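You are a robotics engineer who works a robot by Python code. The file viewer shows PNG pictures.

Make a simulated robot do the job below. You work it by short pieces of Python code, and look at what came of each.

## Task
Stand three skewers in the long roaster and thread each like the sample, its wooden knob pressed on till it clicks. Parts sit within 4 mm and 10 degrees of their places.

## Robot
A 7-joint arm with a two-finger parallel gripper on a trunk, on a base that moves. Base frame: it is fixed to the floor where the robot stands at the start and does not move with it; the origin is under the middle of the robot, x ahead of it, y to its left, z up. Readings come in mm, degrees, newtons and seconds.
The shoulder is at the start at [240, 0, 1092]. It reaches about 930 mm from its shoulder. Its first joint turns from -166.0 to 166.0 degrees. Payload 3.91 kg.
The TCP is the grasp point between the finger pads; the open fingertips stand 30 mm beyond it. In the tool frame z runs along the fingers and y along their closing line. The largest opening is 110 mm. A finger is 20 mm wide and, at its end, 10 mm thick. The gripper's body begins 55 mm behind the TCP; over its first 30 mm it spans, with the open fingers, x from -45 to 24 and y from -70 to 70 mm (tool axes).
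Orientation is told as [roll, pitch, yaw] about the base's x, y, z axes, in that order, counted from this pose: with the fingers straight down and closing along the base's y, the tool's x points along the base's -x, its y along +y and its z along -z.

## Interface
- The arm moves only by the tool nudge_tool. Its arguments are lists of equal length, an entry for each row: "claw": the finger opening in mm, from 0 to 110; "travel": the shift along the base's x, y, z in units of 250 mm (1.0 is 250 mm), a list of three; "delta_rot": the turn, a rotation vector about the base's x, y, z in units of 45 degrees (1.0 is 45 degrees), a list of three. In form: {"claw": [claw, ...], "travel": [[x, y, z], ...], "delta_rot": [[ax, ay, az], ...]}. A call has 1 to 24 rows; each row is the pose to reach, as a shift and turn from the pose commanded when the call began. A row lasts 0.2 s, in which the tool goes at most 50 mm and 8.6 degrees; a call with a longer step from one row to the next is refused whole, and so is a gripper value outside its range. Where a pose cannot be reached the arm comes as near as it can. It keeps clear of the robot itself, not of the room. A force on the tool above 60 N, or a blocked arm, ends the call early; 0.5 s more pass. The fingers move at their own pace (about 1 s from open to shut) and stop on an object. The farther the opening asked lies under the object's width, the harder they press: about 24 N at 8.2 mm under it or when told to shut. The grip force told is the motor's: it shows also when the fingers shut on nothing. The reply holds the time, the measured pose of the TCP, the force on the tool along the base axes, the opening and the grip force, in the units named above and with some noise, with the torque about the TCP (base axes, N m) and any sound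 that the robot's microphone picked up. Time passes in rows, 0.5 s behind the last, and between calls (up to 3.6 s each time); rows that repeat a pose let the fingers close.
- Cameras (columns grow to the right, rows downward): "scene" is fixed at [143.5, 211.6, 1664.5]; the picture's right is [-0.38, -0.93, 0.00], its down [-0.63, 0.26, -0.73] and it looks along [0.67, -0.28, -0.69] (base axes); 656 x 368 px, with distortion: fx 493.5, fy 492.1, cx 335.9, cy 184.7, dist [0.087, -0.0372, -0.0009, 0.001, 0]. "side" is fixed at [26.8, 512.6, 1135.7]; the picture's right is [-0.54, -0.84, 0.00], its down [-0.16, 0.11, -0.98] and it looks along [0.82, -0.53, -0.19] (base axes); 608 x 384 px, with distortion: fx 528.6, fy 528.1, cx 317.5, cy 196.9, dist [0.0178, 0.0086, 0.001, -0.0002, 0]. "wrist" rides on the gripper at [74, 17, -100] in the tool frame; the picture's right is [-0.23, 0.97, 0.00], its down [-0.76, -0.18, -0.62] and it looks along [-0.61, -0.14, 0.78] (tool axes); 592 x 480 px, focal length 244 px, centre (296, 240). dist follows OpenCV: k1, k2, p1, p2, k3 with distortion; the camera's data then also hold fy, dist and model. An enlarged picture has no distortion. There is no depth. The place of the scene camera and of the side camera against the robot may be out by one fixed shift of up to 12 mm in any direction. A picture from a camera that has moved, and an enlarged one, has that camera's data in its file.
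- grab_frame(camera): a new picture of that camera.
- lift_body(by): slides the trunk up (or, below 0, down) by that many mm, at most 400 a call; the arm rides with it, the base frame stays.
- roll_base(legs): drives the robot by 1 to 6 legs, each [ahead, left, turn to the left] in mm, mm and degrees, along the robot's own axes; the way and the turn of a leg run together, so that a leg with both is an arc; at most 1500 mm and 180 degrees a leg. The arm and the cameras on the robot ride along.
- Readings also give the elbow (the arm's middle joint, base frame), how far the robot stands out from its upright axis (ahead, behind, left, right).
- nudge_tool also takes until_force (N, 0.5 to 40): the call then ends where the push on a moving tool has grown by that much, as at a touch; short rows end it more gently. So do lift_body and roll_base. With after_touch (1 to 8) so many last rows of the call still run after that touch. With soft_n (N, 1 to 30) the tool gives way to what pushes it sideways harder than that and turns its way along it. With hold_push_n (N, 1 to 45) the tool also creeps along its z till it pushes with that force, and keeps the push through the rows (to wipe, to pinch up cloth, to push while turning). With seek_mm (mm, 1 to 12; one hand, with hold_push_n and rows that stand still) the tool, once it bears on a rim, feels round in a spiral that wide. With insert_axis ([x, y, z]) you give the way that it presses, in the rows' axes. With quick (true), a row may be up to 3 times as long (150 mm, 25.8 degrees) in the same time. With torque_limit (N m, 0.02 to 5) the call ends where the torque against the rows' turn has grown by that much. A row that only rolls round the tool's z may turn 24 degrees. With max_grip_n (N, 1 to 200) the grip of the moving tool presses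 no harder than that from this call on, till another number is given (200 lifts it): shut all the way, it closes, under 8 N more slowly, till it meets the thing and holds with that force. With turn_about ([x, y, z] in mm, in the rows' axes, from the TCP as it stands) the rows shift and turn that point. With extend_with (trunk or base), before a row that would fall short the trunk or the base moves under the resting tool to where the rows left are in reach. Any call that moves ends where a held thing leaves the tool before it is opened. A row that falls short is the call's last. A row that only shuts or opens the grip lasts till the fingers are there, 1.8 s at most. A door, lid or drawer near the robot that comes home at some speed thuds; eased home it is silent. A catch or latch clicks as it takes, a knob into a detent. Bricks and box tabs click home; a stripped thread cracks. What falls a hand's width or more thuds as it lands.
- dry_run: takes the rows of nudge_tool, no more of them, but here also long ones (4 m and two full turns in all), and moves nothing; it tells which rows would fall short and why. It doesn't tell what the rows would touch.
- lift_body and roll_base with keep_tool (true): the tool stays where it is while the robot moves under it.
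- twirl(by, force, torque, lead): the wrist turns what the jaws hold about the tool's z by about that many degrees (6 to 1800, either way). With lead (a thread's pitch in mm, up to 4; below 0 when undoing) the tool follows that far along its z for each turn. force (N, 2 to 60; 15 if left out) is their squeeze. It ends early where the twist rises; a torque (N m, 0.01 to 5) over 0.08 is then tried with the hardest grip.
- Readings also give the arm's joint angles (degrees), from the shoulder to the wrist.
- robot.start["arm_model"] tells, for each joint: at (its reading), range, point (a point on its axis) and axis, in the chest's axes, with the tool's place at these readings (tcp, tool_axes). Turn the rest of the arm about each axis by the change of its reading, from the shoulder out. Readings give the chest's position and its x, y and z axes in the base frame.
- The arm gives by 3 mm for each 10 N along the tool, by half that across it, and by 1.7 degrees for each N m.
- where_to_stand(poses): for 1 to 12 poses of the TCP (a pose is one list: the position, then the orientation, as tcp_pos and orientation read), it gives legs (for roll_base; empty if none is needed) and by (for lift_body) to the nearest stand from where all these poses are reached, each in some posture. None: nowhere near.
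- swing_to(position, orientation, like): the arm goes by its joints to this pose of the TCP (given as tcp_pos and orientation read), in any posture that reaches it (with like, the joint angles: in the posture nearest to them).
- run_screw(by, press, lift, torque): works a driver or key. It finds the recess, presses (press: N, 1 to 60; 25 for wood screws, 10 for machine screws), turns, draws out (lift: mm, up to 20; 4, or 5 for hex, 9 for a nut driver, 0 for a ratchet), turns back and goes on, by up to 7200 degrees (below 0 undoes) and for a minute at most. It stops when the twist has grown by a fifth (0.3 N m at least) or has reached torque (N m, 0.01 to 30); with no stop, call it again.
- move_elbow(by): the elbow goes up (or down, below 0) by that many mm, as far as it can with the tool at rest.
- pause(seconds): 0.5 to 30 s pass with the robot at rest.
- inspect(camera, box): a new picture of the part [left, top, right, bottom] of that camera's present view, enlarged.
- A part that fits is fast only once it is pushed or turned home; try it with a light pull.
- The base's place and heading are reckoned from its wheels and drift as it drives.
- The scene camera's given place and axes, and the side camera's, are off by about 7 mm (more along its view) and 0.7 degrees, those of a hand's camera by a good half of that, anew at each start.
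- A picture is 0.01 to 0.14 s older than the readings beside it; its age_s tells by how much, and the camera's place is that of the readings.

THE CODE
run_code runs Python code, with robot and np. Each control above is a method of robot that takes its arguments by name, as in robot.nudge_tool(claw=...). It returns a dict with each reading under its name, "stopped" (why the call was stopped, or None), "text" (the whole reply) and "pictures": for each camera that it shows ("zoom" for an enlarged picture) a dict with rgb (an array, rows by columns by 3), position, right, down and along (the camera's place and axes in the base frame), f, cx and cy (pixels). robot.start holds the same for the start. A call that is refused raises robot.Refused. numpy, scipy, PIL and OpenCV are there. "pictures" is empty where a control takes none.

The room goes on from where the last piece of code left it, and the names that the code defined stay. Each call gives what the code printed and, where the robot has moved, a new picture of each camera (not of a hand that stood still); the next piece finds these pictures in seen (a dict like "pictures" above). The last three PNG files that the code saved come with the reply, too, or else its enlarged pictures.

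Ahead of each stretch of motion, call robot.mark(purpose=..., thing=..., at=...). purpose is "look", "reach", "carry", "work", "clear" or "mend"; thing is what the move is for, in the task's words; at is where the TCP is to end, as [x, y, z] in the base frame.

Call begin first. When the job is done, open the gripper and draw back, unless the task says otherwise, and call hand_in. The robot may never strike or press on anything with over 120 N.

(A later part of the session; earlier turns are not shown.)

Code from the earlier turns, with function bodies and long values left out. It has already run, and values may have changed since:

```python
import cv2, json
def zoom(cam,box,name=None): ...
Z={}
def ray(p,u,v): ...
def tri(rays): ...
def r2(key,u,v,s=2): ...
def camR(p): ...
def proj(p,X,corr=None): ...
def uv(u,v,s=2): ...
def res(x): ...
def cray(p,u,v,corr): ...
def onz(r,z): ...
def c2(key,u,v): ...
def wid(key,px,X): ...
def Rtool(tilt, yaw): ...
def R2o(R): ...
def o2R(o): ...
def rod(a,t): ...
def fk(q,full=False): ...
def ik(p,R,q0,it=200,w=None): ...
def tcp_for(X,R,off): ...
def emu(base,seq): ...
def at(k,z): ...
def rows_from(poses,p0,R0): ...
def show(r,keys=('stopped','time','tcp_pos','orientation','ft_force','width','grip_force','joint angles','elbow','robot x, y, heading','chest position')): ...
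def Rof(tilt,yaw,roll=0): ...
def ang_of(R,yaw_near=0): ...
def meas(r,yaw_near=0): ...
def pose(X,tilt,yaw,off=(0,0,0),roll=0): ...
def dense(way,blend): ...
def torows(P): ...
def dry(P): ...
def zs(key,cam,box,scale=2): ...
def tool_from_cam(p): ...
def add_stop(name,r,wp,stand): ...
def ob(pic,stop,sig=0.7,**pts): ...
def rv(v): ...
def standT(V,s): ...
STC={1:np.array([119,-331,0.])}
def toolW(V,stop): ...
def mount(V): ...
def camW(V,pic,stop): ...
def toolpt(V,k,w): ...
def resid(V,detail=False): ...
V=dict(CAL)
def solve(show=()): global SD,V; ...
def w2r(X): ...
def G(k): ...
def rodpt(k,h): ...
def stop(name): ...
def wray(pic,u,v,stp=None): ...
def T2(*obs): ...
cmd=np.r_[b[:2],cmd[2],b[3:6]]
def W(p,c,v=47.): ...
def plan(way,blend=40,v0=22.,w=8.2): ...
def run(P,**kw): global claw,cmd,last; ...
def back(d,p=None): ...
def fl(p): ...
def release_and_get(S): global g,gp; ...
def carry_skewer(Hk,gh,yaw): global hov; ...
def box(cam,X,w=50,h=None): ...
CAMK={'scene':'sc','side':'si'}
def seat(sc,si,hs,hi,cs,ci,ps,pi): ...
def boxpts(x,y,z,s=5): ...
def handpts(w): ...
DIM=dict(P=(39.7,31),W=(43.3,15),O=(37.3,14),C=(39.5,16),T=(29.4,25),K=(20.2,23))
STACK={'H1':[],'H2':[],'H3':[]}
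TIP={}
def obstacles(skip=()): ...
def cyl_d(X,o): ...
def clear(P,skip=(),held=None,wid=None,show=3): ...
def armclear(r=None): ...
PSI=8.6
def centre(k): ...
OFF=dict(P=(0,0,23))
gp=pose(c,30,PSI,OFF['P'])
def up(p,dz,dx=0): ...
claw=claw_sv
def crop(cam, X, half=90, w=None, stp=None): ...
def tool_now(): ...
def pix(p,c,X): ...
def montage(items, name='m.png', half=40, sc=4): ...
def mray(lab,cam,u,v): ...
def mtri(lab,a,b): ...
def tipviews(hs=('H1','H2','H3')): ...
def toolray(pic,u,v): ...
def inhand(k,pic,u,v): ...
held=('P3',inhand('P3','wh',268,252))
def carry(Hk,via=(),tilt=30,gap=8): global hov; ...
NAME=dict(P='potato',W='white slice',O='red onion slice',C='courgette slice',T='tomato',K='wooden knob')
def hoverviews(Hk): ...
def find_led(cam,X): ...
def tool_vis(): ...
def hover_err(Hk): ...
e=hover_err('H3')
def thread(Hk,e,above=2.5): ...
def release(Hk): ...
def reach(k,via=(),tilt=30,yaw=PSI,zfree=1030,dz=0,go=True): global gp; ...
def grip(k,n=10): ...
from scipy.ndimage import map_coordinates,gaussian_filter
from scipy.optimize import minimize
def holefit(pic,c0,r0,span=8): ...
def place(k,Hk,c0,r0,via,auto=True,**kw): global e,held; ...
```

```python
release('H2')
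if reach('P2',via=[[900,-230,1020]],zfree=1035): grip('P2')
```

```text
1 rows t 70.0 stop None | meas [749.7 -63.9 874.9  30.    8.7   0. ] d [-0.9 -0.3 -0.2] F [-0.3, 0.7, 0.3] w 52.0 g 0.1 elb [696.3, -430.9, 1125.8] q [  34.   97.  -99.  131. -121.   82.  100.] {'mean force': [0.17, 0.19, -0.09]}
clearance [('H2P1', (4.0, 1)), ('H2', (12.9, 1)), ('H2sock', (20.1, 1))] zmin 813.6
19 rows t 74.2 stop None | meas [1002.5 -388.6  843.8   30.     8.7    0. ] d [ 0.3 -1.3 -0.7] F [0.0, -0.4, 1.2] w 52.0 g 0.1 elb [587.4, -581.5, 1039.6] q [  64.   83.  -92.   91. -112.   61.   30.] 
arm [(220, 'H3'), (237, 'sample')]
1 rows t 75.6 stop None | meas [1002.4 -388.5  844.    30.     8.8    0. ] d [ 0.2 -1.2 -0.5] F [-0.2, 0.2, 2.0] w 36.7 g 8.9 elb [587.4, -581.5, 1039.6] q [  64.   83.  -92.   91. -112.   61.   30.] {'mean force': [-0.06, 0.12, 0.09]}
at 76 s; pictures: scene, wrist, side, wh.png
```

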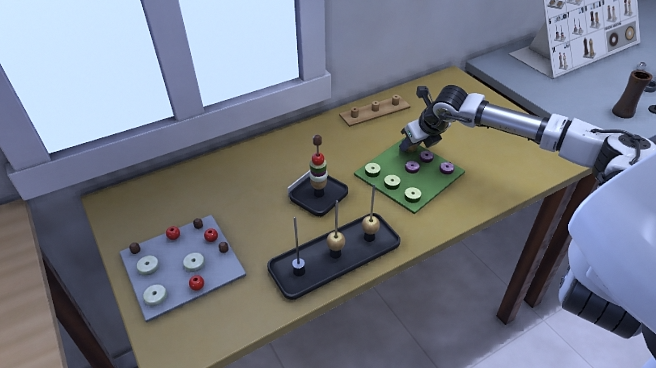

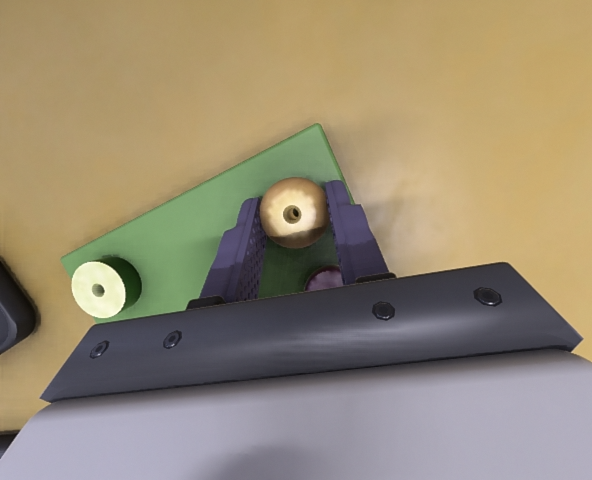

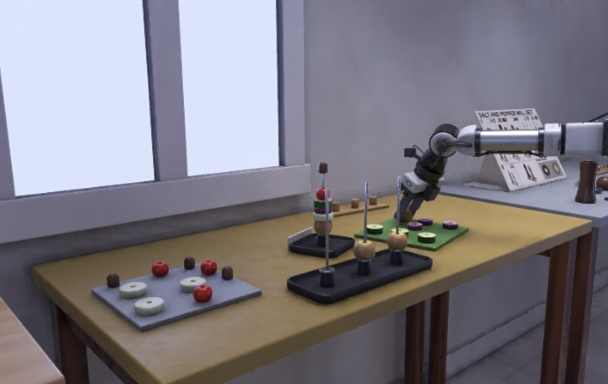

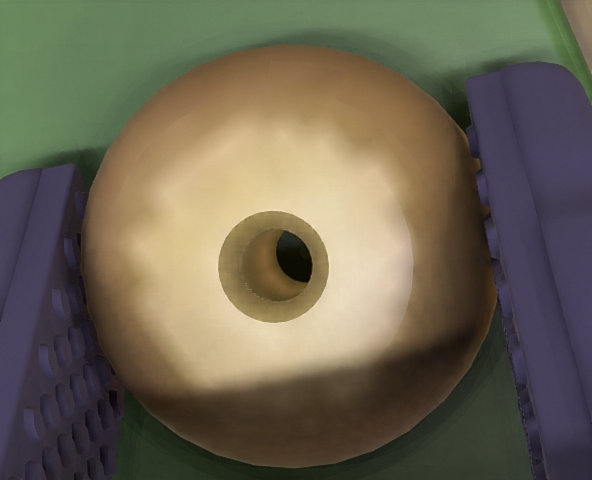

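```python
ok=place('P2','H1',(273,266),55,[[860,-190,1025]],above=3)
```

```text
shift [-0.8 -1.8  0. ]
hole [273.  266.4  55.5] held [-1.3 -0.  22.5]
clearance [('H1', (8.0, 17)), ('O2', (17.1, 1)), ('H2', (30.7, 13))] zmin 814.4
17 rows t 79.4 stop None | meas [ 739.5   25.4 1022.3   30.1    8.6    0. ] d [ 0.2 -0.   0.7] F [0.3, -0.3, -0.8] w 36.7 g 8.2 elb [699.6, -345.3, 1202.8] q [  21.  108.  -83.  118. -100.   91.   97.] 
arm [(186, 'H1'), (186, 'H2')]
hole now [273.1 266.3  55.6]
led both [-0.08  0.93  0.2 ] 0.21 [np.int32(14), np.int32(39)]
tip - hole [-0.14 -0.2  -8.55] | tool-cmd [0.11 0.16 0.53] | tip px [319. 248.] side px of centre [309. 164.] tip [310. 252.]
5 rows t 80.8 stop None | meas [ 738.3   24.3 1000.2   30.1    8.7    0. ] d [-0.9 -0.9  0.1] F [0.8, -0.1, 0.0] w 36.7 g 8.8 elb [701.9, -345.8, 1193.5] q [  21.  107.  -85.  119. -103.   90.   98.] 
8 rows t 82.7 stop None | meas [738.7  24.8 873.3  30.1   8.7   0. ] d [-0.5 -0.4 -1. ] F [-0.7, 0.6, 0.0] w 36.7 g 8.8 elb [719.1, -334.9, 1132.3] q [  19.   98. -100.  121. -118.   84.  105.]
at 83 s; pictures: scene, wrist, side, wh2.png, sh2.png, sh3.png
```

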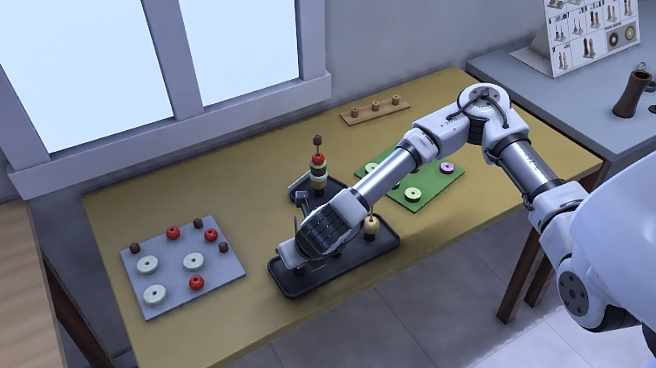

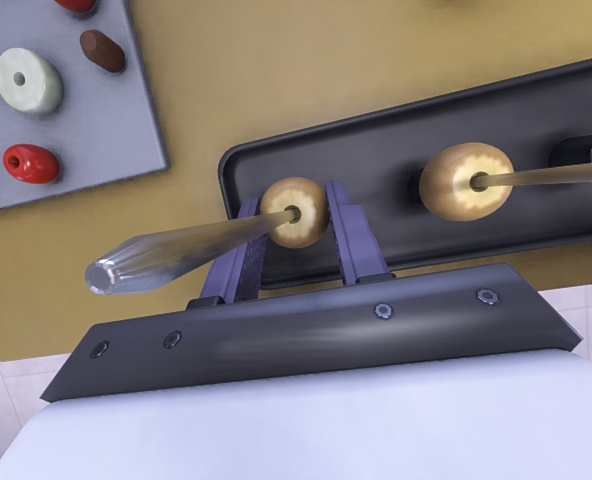

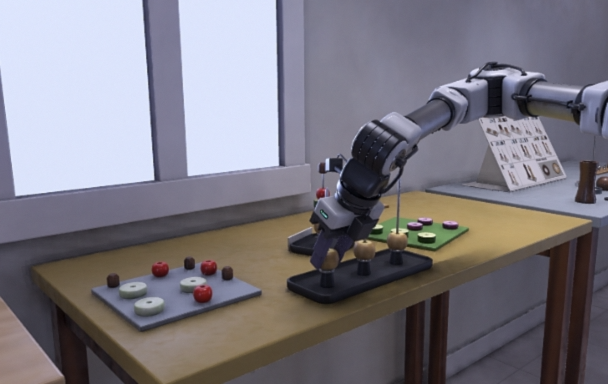

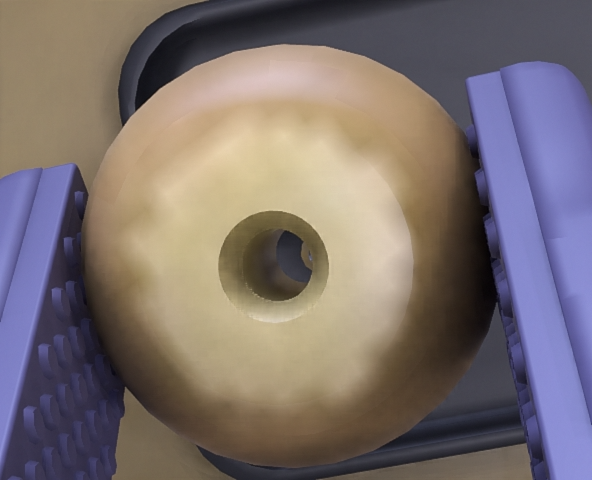

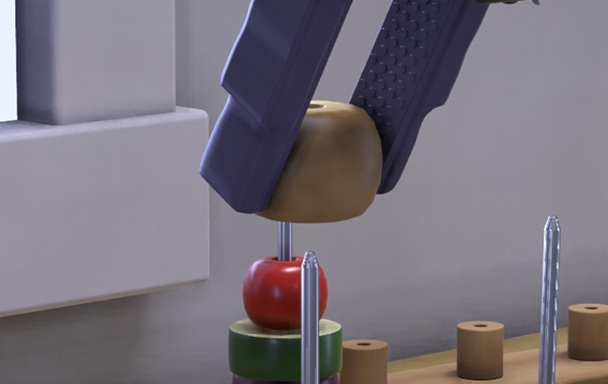

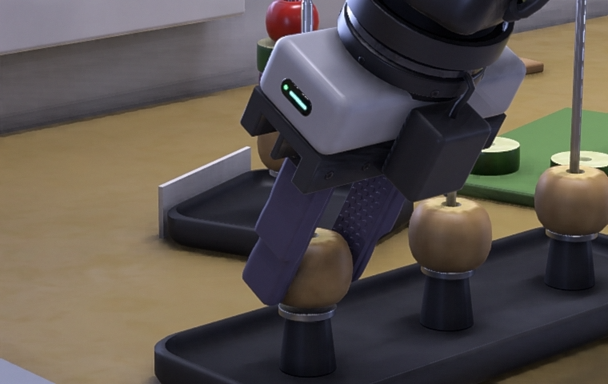

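```python
ps=robot.start['pictures']['scene']
def rawray(u,v):
    K=np.array([[ps['f'],0,ps['cx']],[0,ps['fy'],ps['cy']],[0,0,1]]);x=cv2.undistortPoints(np.array([[[u,v]]],float),K,np.array(ps['dist']))[0,0]
    d=ps['along']+ps['right']*x[0]+ps['down']*x[1];return np.array(ps['position']),d/np.linalg.norm(d)
Ra=rv([0,0,7.4]);ta=np.array([119,-331,0])
hp=[]
for a,b in(((497,290),(568,243)),((580,207),(630,170))):
    o,d=rawray(*b);x,e_=tri([rawray(*a),(Ra.T@(o-ta),Ra.T@d)]);print(x.round(),np.round(e_));hp.append(x)
def elbow_pos(S,Wc,z):
    d=Wc-S;L=np.linalg.norm(d);u=d/L;rr=np.sqrt(max(361.7**2-L*L/4,0));c=(S+Wc)/2
    a=np.cross(u,[0,0,1]);a/=np.linalg.norm(a);b=np.cross(a,u);s=np.clip((z-c[2])/max(rr*b[2],1e-6),-1,1)
    return c+rr*(a*np.sqrt(1-s*s)+b*s),L
for sx,sy,sz in[(330,-30,1092),(330,-30,1160),(310,60,1092),(310,60,1160),(330,120,1160)]:
    S=np.array([sx,sy,sz]);base=np.array([sx-240,sy,sz-1092])
    print(S,'head px',proj(ps,hp[0]+base).round())
    out=[]
    for k,tl,yw in[('W3',30,8.6),('W3',30,-20),('T1',30,8.6),('T3',30,8.6),('K3',30,8.6),('K3',0,8.6),('K1',30,8.6),('K1',0,8.6),('O2',30,8.6),('C1',30,8.6),('C3',30,8.6)]:
        Wc=centre(k)-Rof(tl,yw)[:,2]*228;E,L=elbow_pos(S,Wc,sz-10)
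        X=np.linspace(E,Wc,40);out.append((k,tl,round(L),min(round(cyl_d(X,o)) for o in obstacles() if o[4]>900)))
    print('  ',out)
    print('   thread L',[round(np.linalg.norm(np.r_[G(h)[:2],z]-Rof(30,8.6)[:,2]*228-S)) for h in('H1','H2','H3') for z in(875,1000)])
```

```text
[ 512. -288.  820.] [47. 47.]
[ 522. -419.  984.] [52. 52.]
[ 330  -30 1092] head px [487. 274.]
   [('W3', 30, 481, 77), ('W3', 30, 516, 87), ('T1', 30, 435, 98), ('T3', 30, 509, 64), ('K3', 30, 463, 63), ('K3', 0, 571, 89), ('K1', 30, 611, 97), ('K1', 0, 711, 143), ('O2', 30, 656, 253), ('C1', 30, 583, 136), ('C3', 30, 504, 171)]
   thread L [310, 327, 324, 340, 361, 375]
[ 330  -30 1160] head px [494. 253.]
   [('W3', 30, 497, 105), ('W3', 30, 531, 126), ('T1', 30, 451, 123), ('T3', 30, 523, 87), ('K3', 30, 479, 80), ('K3', 0, 580, 117), ('K1', 30, 622, 150), ('K1', 0, 719, 221), ('O2', 30, 668, 253), ('C1', 30, 596, 138), ('C3', 30, 519, 171)]
   thread L [321, 311, 335, 326, 371, 362]
[ 310   60 1092] head px [455. 295.]
   [('W3', 30, 462, 92), ('W3', 30, 488, 101), ('T1', 30, 409, 119), ('T3', 30, 502, 69), ('K3', 30, 458, 72), ('K3', 0, 567, 86), ('K1', 30, 582, 107), ('K1', 0, 688, 142), ('O2', 30, 728, 161), ('C1', 30, 643, 120), ('C3', 30, 575, 171)]
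   thread L [331, 347, 367, 382, 420, 433]
[ 310   60 1160] head px [461. 275.]
   [('W3', 30, 479, 114), ('W3', 30, 504, 134), ('T1', 30, 427, 136), ('T3', 30, 516, 90), ('K3', 30, 473, 86), ('K3', 0, 576, 115), ('K1', 30, 595, 156), ('K1', 0, 696, 201), ('O2', 30, 739, 170), ('C1', 30, 654, 124), ('C3', 30, 588, 171)]
   thread L [342, 333, 377, 369, 429, 422]
[ 330  120 1160] head px [429. 277.]
   [('W3', 30, 445, 118), ('W3', 30, 464, 136), ('T1', 30, 391, 142), ('T3', 30, 489, 92), ('K3', 30, 448, 89), ('K3', 0, 550, 116), ('K1', 30, 553, 154), ('K1', 0, 656, 185), ('O2', 30, 766, 154), ('C1', 30, 671, 115), ('C3', 30, 615, 171)]
   thread L [337, 328, 387, 378, 449, 442]
at 83 s; pictures: none, as the robot has not moved
```

```python
def emu2(shift,seq):
    P=[np.r_[up(cmd,85),50]]
    for X,tl,yw in seq: p=pose(X,tl,yw,(0,0,23));p[:3]-=shift;P.append(np.r_[p,50])
    try: return robot.dry_run(**torows(P))['text']
    except robot.Refused as e_: return 'REF '+str(e_)
sh=np.array([-31,310,70.])
def A(k,z): return np.r_[G(k)[:2],z]
print(emu2(sh,[(A('W1',900),30,PSI),(A('W1',815),30,PSI),(A('W1',1000),30,PSI),(A('H1',1025),30,PSI),(A('H1',875),30,PSI),(A('H1',1030),30,PSI),(A('W2',1000),30,PSI),(A('W2',815),30,PSI),(A('W2',1000),30,PSI),(A('H2',1025),30,PSI),(A('H2',875),30,PSI),(A('H2',1030),30,PSI)]))
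print(emu2(sh,[(A('H3',1030),30,PSI),(A('O2',920),30,PSI),(A('O2',815),30,PSI),(A('O2',920),30,PSI),(A('H3',1030),30,PSI),(A('H3',885),30,PSI),(A('H3',1030),30,PSI),(A('C1',920),30,PSI),(A('C1',815),30,PSI)]))
print(emu2(sh,[(A('H1',1030),0,PSI),(A('K1',920),0,PSI),(A('K1',820),0,PSI),(A('K1',920),0,PSI),(A('H1',1030),0,PSI),(A('H1',960),0,PSI),(A('H3',1030),0,PSI),(A('H3',960),0,PSI),(A('K2',920),0,PSI),(A('K2',820),0,PSI)]))
```

```text
every row is in reach
every row is in reach
every row is in reach
at 83 s; pictures: scene, wrist, side
```

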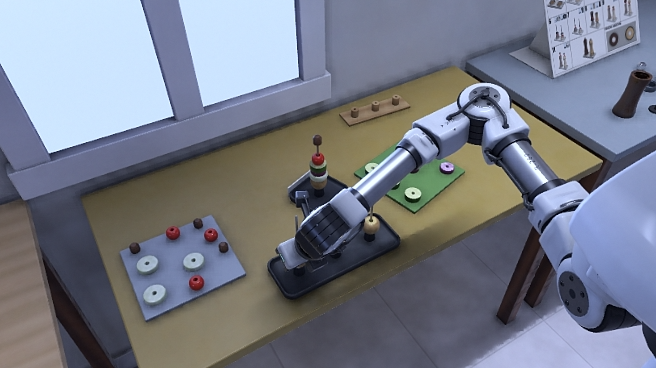

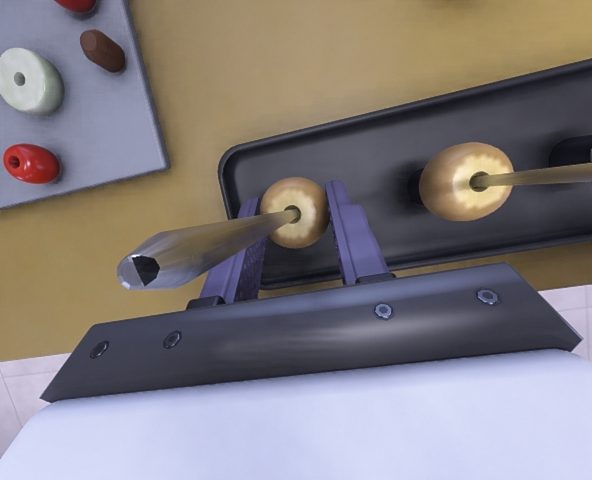

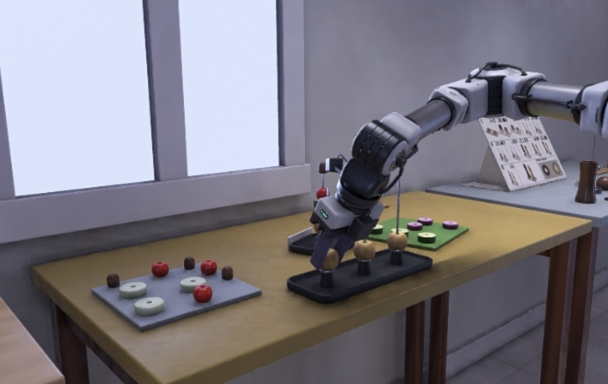

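```python
release('H1')
r=robot.lift_body(by=70);last=r;print(r['stopped'],r['tcp_pos'],r['chest position'],r['ft_force'],cmd[:3])
cmd[2]+=70
P=plan([W(up(cmd,50,-3),55,35),W(up(cmd,88,-6),55,12)],v0=22,blend=1);clear(P);run(P)
```

```text
1 rows t 83.5 stop None | meas [738.7  24.8 873.7  30.1   8.7   0. ] d [-0.5 -0.4 -0.6] F [0.9, -0.4, 0.1] w 51.5 g 0.1 elb [719.1, -334.9, 1132.3] q [  19.   98. -100.  121. -118.   84.  105.] {'mean force': [0.25, -0.13, -0.31]}
None [739.2, 25.6, 942.2] [261.7, -312.6, 1156.2] [-0.3, -0.7, -0.1] [739.18957801  25.21816073 874.25828426]
clearance [('H1', (20.0, 1)), ('H2', (38.4, 1)), ('H1P2', (53.7, 1))] zmin 920.6
4 rows t 86.1 stop None | meas [ 731.1   21.7 1031.8   30.1    8.7    0. ] d [-2.2 -2.6 -0.5] F [-0.7, 0.8, 0.3] w 54.7 g 0.2 elb [708.1, -344.1, 1243.5] q [  21.  104.  -89.  122. -107.   89.  101.]
at 86 s; pictures: scene, wrist, side
```

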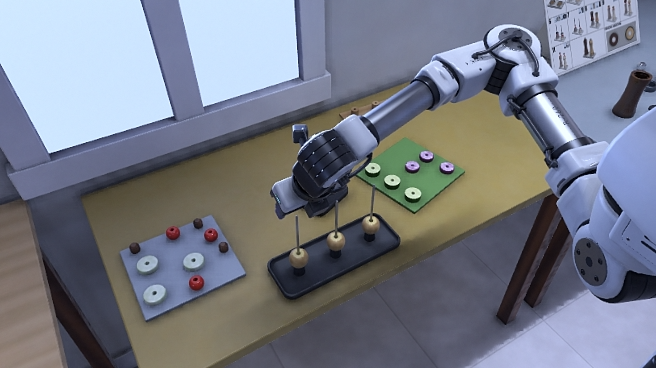

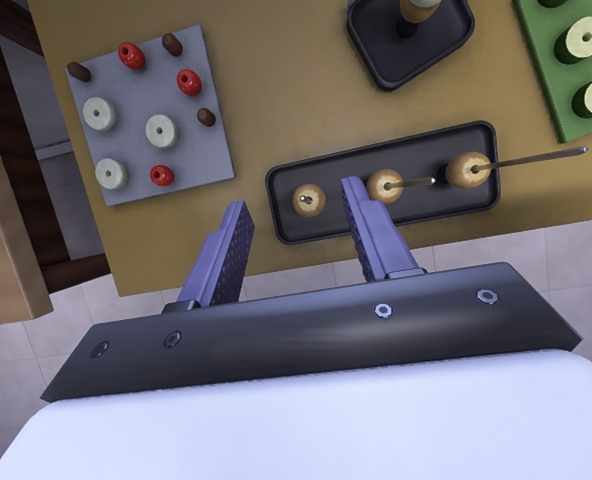

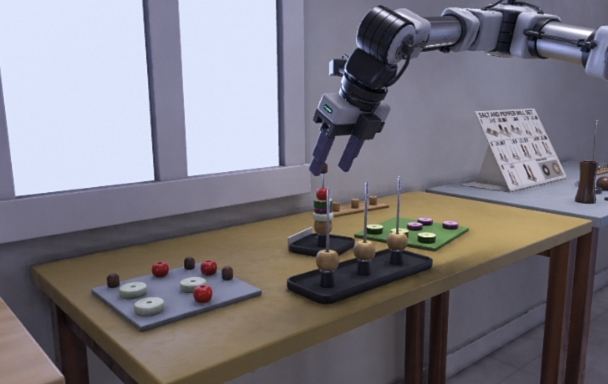

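```python
robot.mark(purpose='reach',thing='white slice',at=[790,310,837])
r=robot.roll_base(legs=[[9,311,0]]);last=r;print(r['stopped'],r['tcp_pos'],r['orientation'],r['robot x, y, heading'],r['chest position'],r['elbow'])
STAND=2;STC[2]=np.r_[r['robot x, y, heading'][:2],0];V['st2']=np.zeros(3)
t,R=tool_now();cmd=np.r_[t,ang_of(R,PSI)];print(cmd)
stop('s7')
zs('w7','wrist',[215,20,455,215],2)
```

```text
None [700.2, 339.4, 1030.6] [-0.1, 30.0, -171.6] [87.9, -12.7, 7.2] [229.0, 5.2, 1153.9] [674.4, -26.1, 1242.7]
[ 700.16562259  338.46262109 1031.44936072   30.01114629    8.40756868    0.05462128]
s7 cam-read [-0.1 -1.9  1.7] [-0.06 -0.03 -0.08]
at 89 s; pictures: scene, wrist, side, w7.png
```

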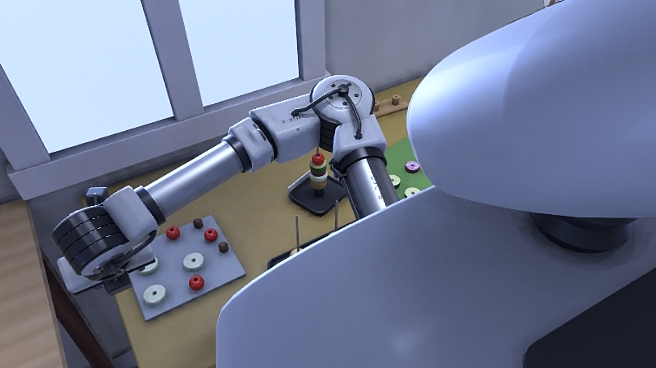

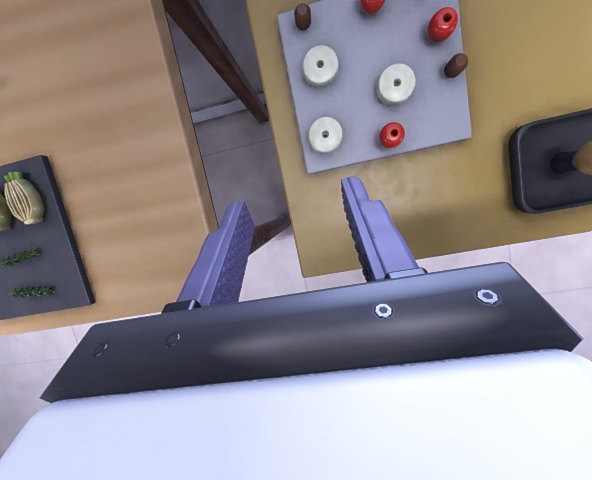

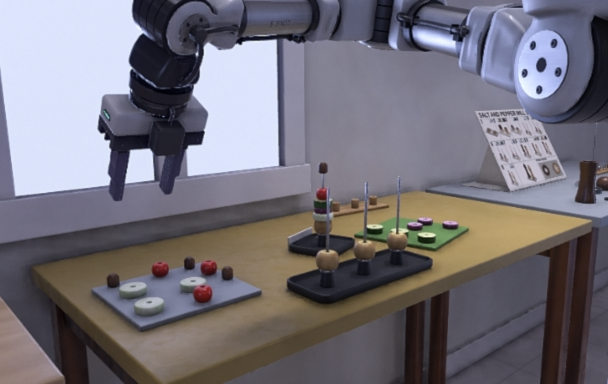

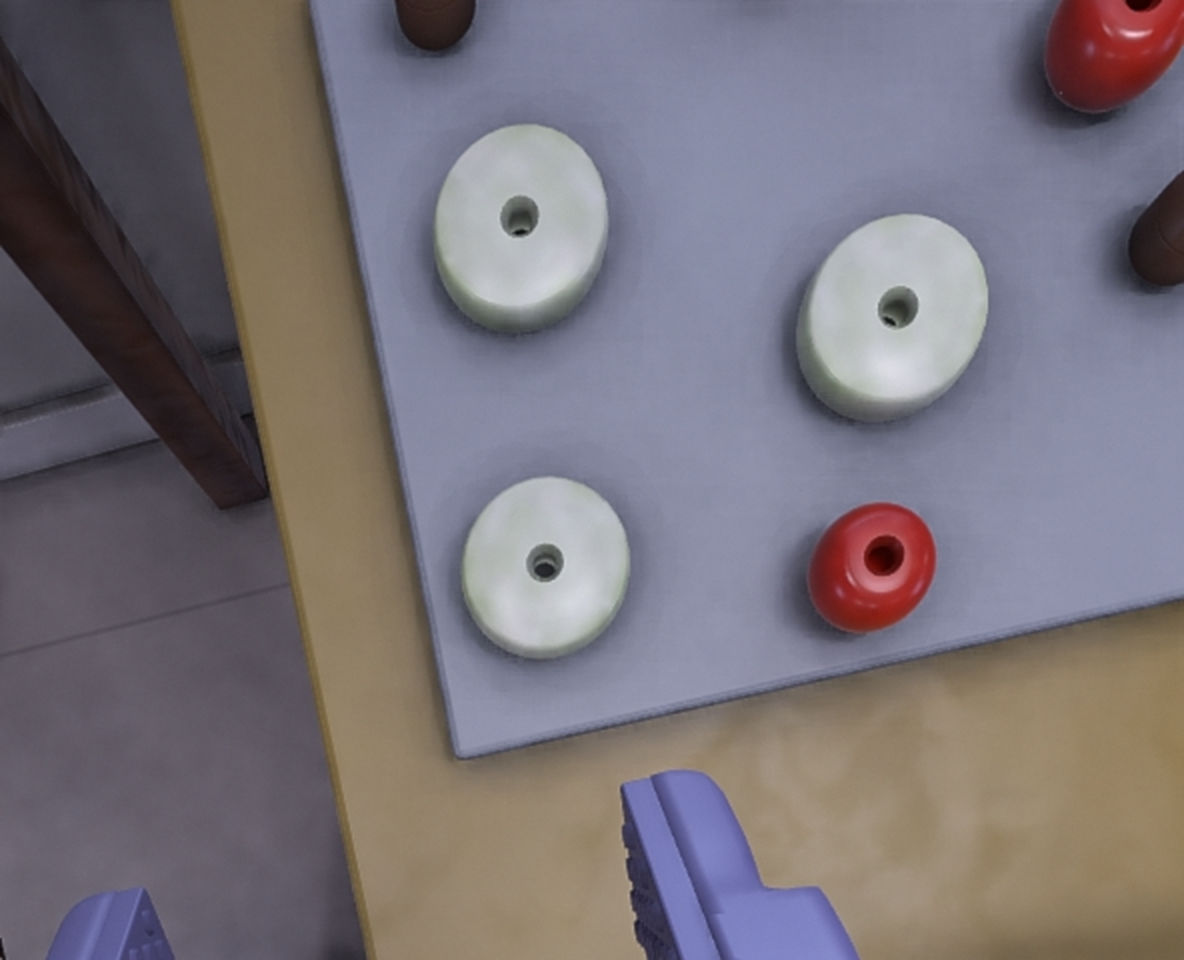

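```python
ob('w7','s7',0.8,W1=(545,562),W2=(519,216),W3=(898,307),T1=(884,555))
def ob_led(stp):
    t,R=tool_now();L=t+R@V['led']
    for c in('scene','side'):
        f=find_led(c,L)
        if f:
            key=CAMK[c]+'_led_'+stp;Z[key]=dict(f[1],scale=1);ob(key,stp,0.8,led=tuple(f[2][1]));print(key,f[2])
solve()
ob_led('s7')
solve(['W1','W2','W3','H1','H2','H3','O2','gb1'])
tipviews()
```

```text
cost 21.1 n 361 177
sc [-9.6  -3.03  2.47  0.2   0.48 -0.52] [1.74 1.7  1.4  0.07 0.06 0.2 ]
si [ 5.11 -0.38 -3.87  0.15 -0.1   0.16] [2.74 2.04 1.08 0.05 0.05 0.2 ]
w [-2.66 -0.17  3.9  -0.21  0.01  0.1 ] [0.37 0.24 0.61 0.08 0.08 0.07]
led [  6.95 -56.65 -88.15] [0.39 0.51 0.67]
fing [ 9.57  0.92 29.79] [0.13 0.18 0.44]
st1 [-1.99  6.29  0.23] [1.09 1.81 0.21]
st2 [0.18 0.06 0.18] [1.82 3.07 0.27]
bad []
si_led_s7 (np.float64(1.9290838403870518), array([304.51351351, 192.86486486]), np.int32(37))
cost 21.1 n 363 177
sc [-9.65 -3.02  2.34  0.19  0.47 -0.52] [1.73 1.68 1.31 0.06 0.06 0.2 ]
si [ 5.09 -0.49 -3.97  0.14 -0.11  0.16] [2.73 2.01 0.98 0.04 0.05 0.2 ]
w [-2.64 -0.17  3.89 -0.21  0.01  0.09] [0.36 0.24 0.61 0.08 0.07 0.06]
led [  6.97 -56.71 -88.18] [0.38 0.47 0.64]
fing [ 9.57  0.93 29.79] [0.13 0.18 0.44]
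st1 [-1.96  6.22  0.23] [1.09 1.79 0.21]
st2 [-0.03  0.5   0.15] [1.68 2.47 0.24]
bad []
W1 [798.8 318.6 824.1] [2.1 1.8 0.9]
W2 [880.  322.  824.2] [2.2 2.  0.9]
W3 [850.  232.2 824.1] [1.9 1.9 0.8]
H1 [746.   33.5 833.1] [1.3 1.5 0.7]
H2 [759.2 -55.4 833.2] [1.1 1.6 0.7]
H3 [ 772.4 -144.4  833.2] [1.  1.6 0.7]
O2 [ 958.4 -400.5  823.1] [1.3 2.2 0.7]
gb1 [754.2 343.2 808. ] [2.7 1.8 1.4]
at 89 s; pictures: m.png
```

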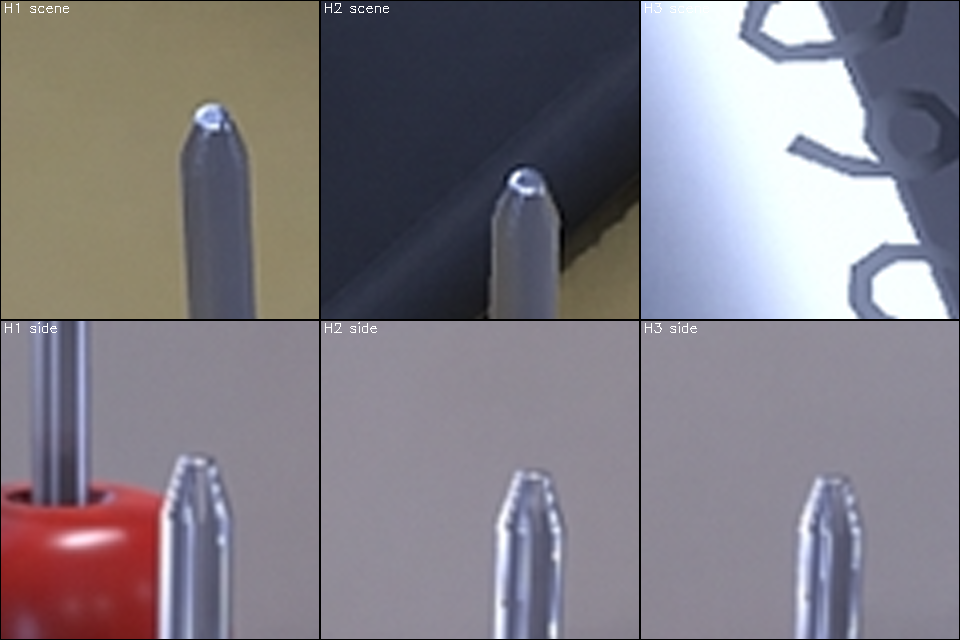

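```python
for h,a,b in(('H1',(211,116),(196,460)),('H2',(526,181),(533,474))):
    TIP[h],e=mtri(h,a,b);print(h,TIP[h].round(1),(TIP[h]-G(h)).round(1),e)
def wedge(hc,ahead=2.6,clr=2.2,tilt=30):
    s,c=np.sin(np.radians(tilt)),np.cos(np.radians(tilt));h=hc-clr
    return (-10+ahead*c+h*s,0,30+ahead*s-h*c)
OFF.update(W=wedge(7.5),O=wedge(7,2.4),C=wedge(8,2.9));print(OFF)
gp=pose(centre('W1'),30,PSI,OFF['W'])
robot.mark(purpose='reach',thing='white slice',at=fl(gp))
P=plan([W(up(gp,80),55,44),W(gp,55,6)],blend=50,v0=25)
if clear(P,skip=['W1'])>4: run(P);print(armclear())
def atgrasp(k):
    t,R=tool_vis();c=R.T@(centre(k)-t);print('part in tool',c.round(1),'apex z',round((t+R@[-10,0,30])[2],1));return c
atgrasp('W1')
zs('wh','wrist',[226,155,366,265],1)
zs('sh2','side',box('side',G('W1')+[0,0,10],100),1)
```

```text
H1 [748.3  29.  977.8] [  2.3  -4.5 144.6] 0.09
H2 [755.4 -57.2 977.9] [ -3.8  -1.8 144.7] 0.01
{'P': (0, 0, 23), 'W': (np.float64(-5.09833395016046), 0, np.float64(26.710065359942476)), 'O': (np.float64(-5.5215390309173475), 0, np.float64(27.04307806183469)), 'C': (np.float64(-4.588526329025128), 0, np.float64(26.427052658050254))}
clearance [('T1', (20.5, 9)), ('W3', (38.5, 9)), ('W2', (47.0, 9))] zmin 811.3
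9 rows t 91.4 stop None | meas [789.  318.9 842.5  30.    8.4   0. ] d [-1.   1.7  0.2] F [0.1, -0.3, 1.1] w 54.7 g 0.0 elb [683.4, -39.0, 1134.7] q [  22.   89. -109.  108. -129.   73.   96.] 
[(78, 'H1'), (109, 'H2')]
led one [False, True] [-0.24 -0.74 -0.31]
part in tool [-4.4  0.7 26.9] apex z 811.2
at 91 s; pictures: scene, wrist, side, wh.png, sh2.png
```

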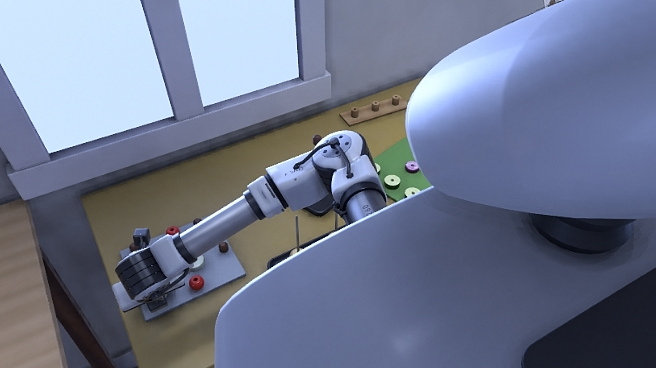

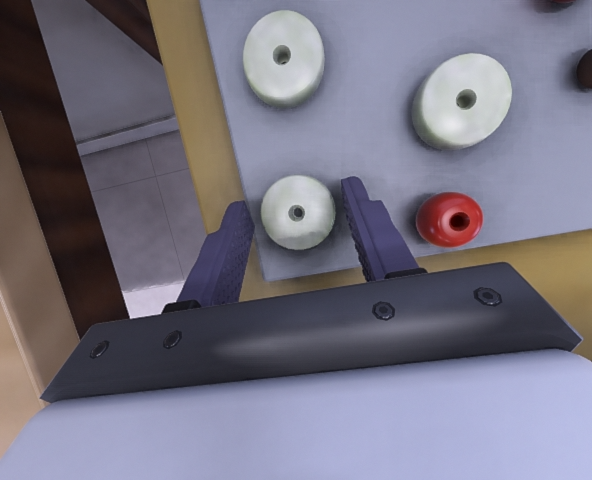

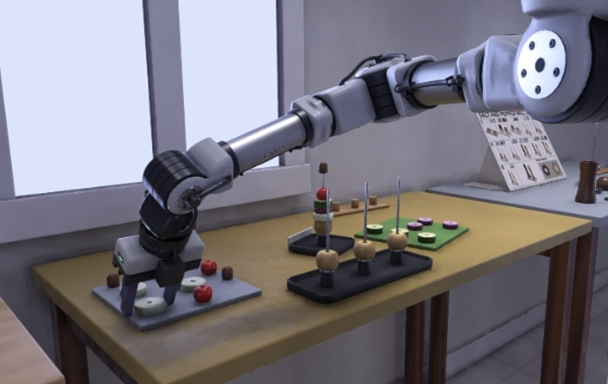

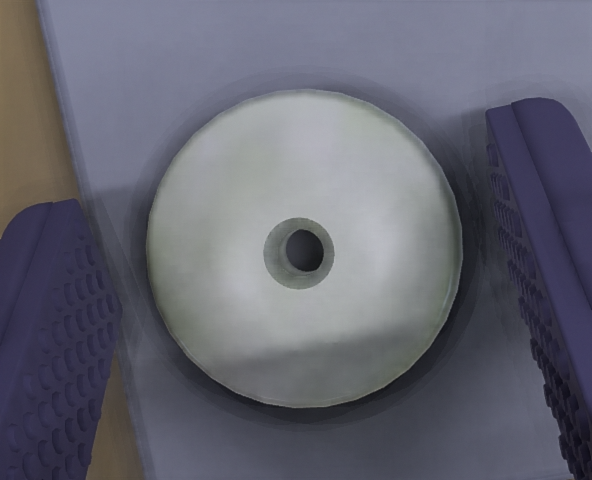

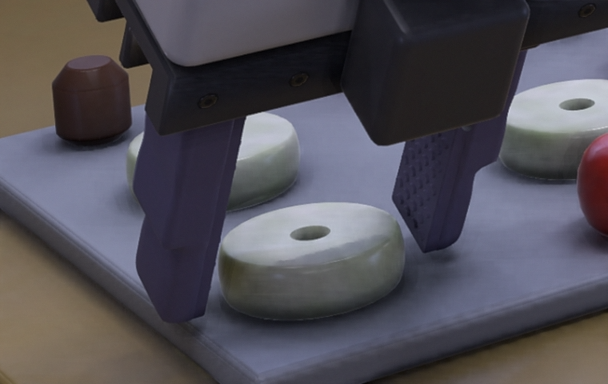

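```python
stop('s8');Z['w8']=dict(Z['wh']);Z['w8r']=dict(robot.grab_frame(camera='wrist')['pictures']['wrist'],scale=1)
h0,_=holefit('w8',(299,253),35);print(h0)
ob('w8','s8',1.0,W1=tuple(h0[:2]));ob('w8r','s8',0.7,W2=(281.5,54.5),W3=(466,99),T1=(459,220))
solve(['W2','W3','H1'])
grip('W1')
tipviews(('H1','H2'))
```

```text
s8 cam-read [ 0.9 -0.6 -0.1] [ 0.05 -0.04  0.05]
[298.4 253.   35.6]
cost 22.8 n 377 183
sc [-9.74 -3.06  2.41  0.2   0.47 -0.51] [1.73 1.67 1.3  0.06 0.06 0.2 ]
si [ 4.98 -0.5  -3.9   0.15 -0.11  0.17] [2.72 1.99 0.96 0.04 0.05 0.2 ]
w [-2.68 -0.15  3.84 -0.2   0.03  0.09] [0.35 0.23 0.61 0.08 0.07 0.06]
led [  6.98 -56.77 -88.21] [0.38 0.45 0.64]
fing [ 9.58  0.93 29.77] [0.13 0.18 0.44]
st1 [-1.87  6.21  0.23] [1.08 1.78 0.21]
st2 [-0.8  0.8  0.1] [1.53 2.32 0.23]
bad []
W2 [880.5 322.4 824.2] [2.2 2.  0.8]
W3 [850.6 232.6 824.1] [1.9 1.9 0.8]
H1 [746.8  33.8 833.2] [1.3 1.5 0.7]
1 rows t 92.8 stop None | meas [789.  318.9 842.5  30.1   8.4  -0.2] d [-1.   1.7  0.2] F [0.4, -0.2, 0.8] w 40.3 g 9.1 elb [683.4, -39.0, 1134.7] q [  22.   89. -109.  108. -129.   73.   96.] {'mean force': [-0.03, -0.02, 0.04]}
at 93 s; pictures: scene, wrist, side, wh.png, m.png
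```

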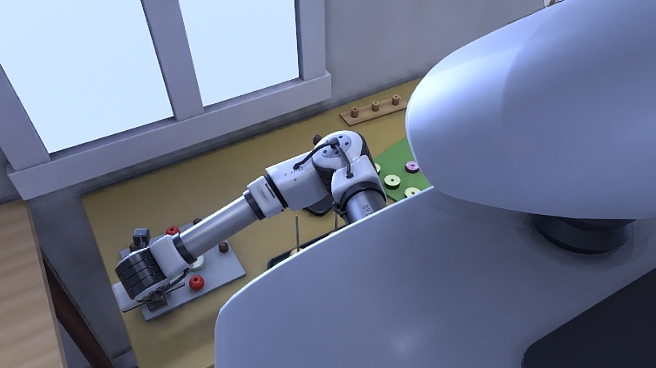

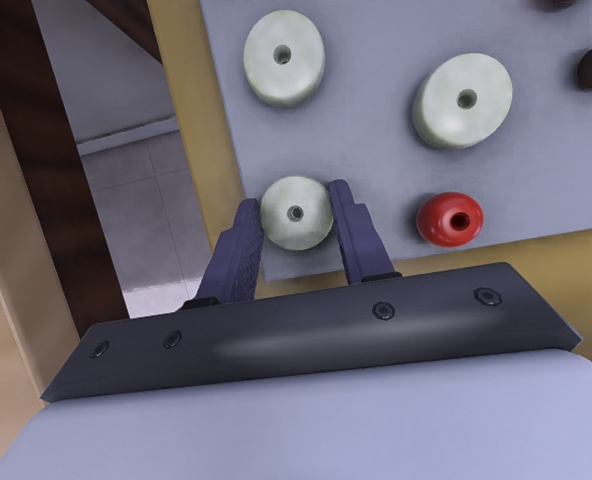

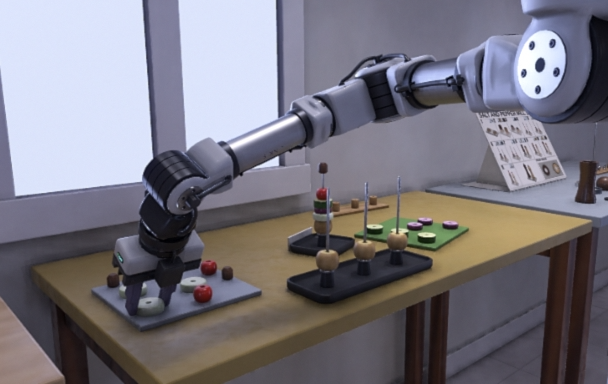

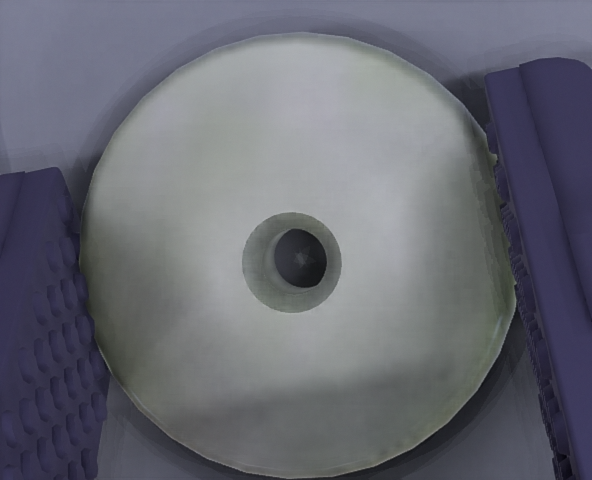

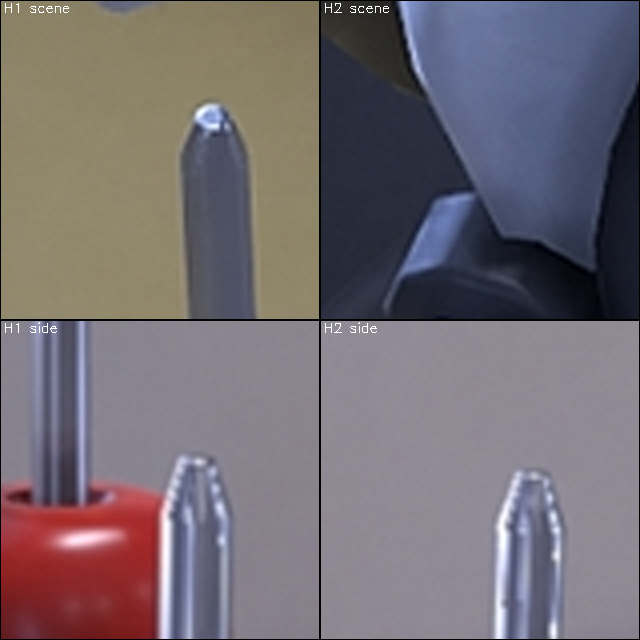

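```python
TIP['H1']=G('H1')+[2.3,-4.5,144.8];TIP['H2']=G('H2')+[-3.8,-1.8,144.8]
def thread(Hk,e,above=2.5):
    k,o=held;hh=DIM[k[0]][1]
    t=cmd.copy();t[:2]+=e[:2]
    a=up(t,e[2]+3);b=up(t,e[2]-13)
    r=run(plan([W(a,0,5),W(b,0,5)],v0=5,blend=1),until_force=3.5)
    if r['stopped']: return False
    seat=G(Hk)[2]+3+sum(DIM[a_[0]][1] for a_ in STACK[Hk])
    c=up(t,e[2]-(TIP[Hk][2]-seat)+above);c[:2]+=(G(Hk)-TIP[Hk])[:2]
    m=(cmd+c)/2
    r=run(plan([W(m,0,26),W(c,0,6)],v0=14,blend=1))
    return not r['stopped']
ok=place('W1','H1',(292,262),50,[[765,150,1020]],auto=False)
```

```text
shift [-0.1  1.1  0. ]
hole [291.2 262.2  50. ] held [-4.4 -0.1 27.2]
clearance [('H1', (8.0, 12)), ('T1', (26.3, 1)), ('W2', (37.8, 1))] zmin 814.7
12 rows t 95.6 stop None | meas [ 738.3   28.5 1020.3   30.1    8.6    0.1] d [-1.2  0.7  1.1] F [-0.2, 0.2, -0.3] w 40.3 g 8.6 elb [466.9, -303.4, 1230.0] q [  80.  101.  -86.  140. -107.   70.   66.] 
arm [(183, 'H1'), (197, 'H2')]
hole now [291.3 261.2  49.4]
led both [ 0.42 -0.72  0.88] 0.2 [np.int32(10), np.int32(34)]
tip - hole [ 0.45  0.37 -9.34] | tool-cmd [-0.48 -0.38  1.33] | tip px [313. 247.] side px of centre [309. 188.] tip [307. 249.]
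HOLD
at 96 s; pictures: scene, wrist, side, wh2.png, sh2.png
```

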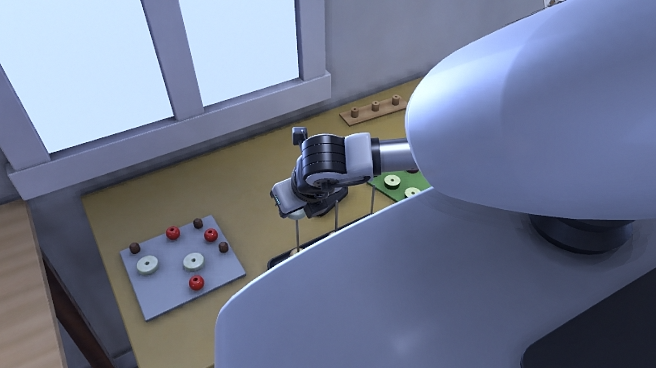

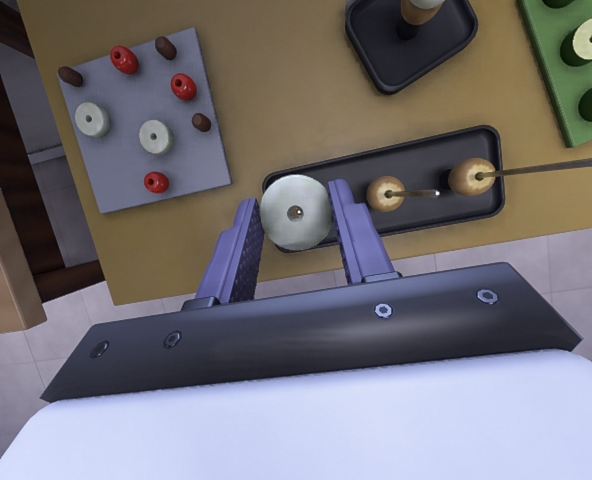

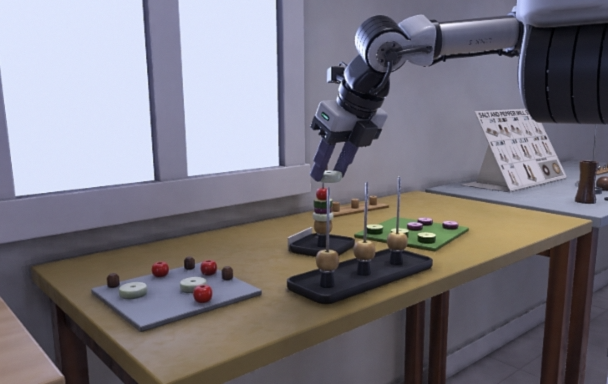

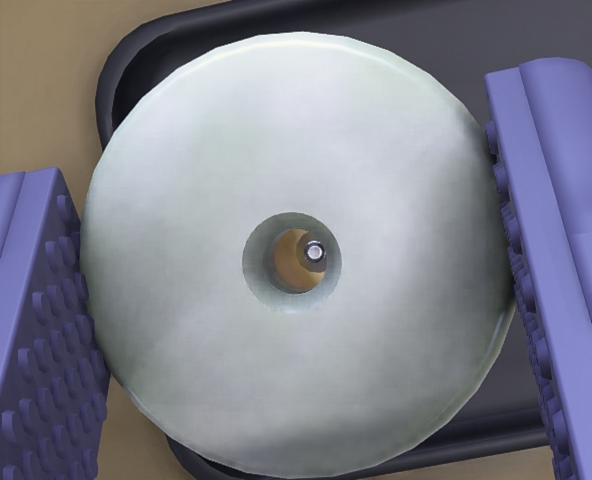

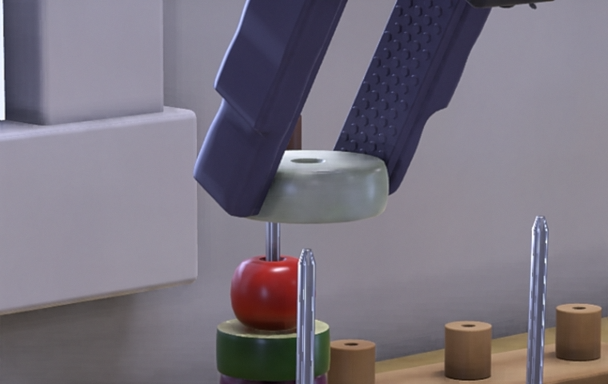

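```python
tipviews(('H2','H3'))
ok=thread('H1',e+[-0.3,0,0],above=2.5)
zs('sh3','side',box('side',G('H1')+[0,0,55],160),1)
```

```text
5 rows t 97.0 stop None | meas [740.4  30.2 997.1  30.1   8.5   0.1] d [0.8 2.1 0.2] F [-0.7, 0.4, 0.0] w 40.3 g 8.8 elb [474.0, -303.9, 1214.9] q [  78.  100.  -90.  140. -111.   69.   67.] 
6 rows t 98.6 stop None | meas [737.8  35.9 901.6  30.1   8.4   0. ] d [ 0.5  3.3 -0. ] F [0.4, 0.6, -0.5] w 40.3 g 9.2 elb [491.4, -301.6, 1157.9] q [  75.   92. -106.  139. -130.   67.   72.]
at 99 s; pictures: scene, wrist, side, m.png, sh3.png
```

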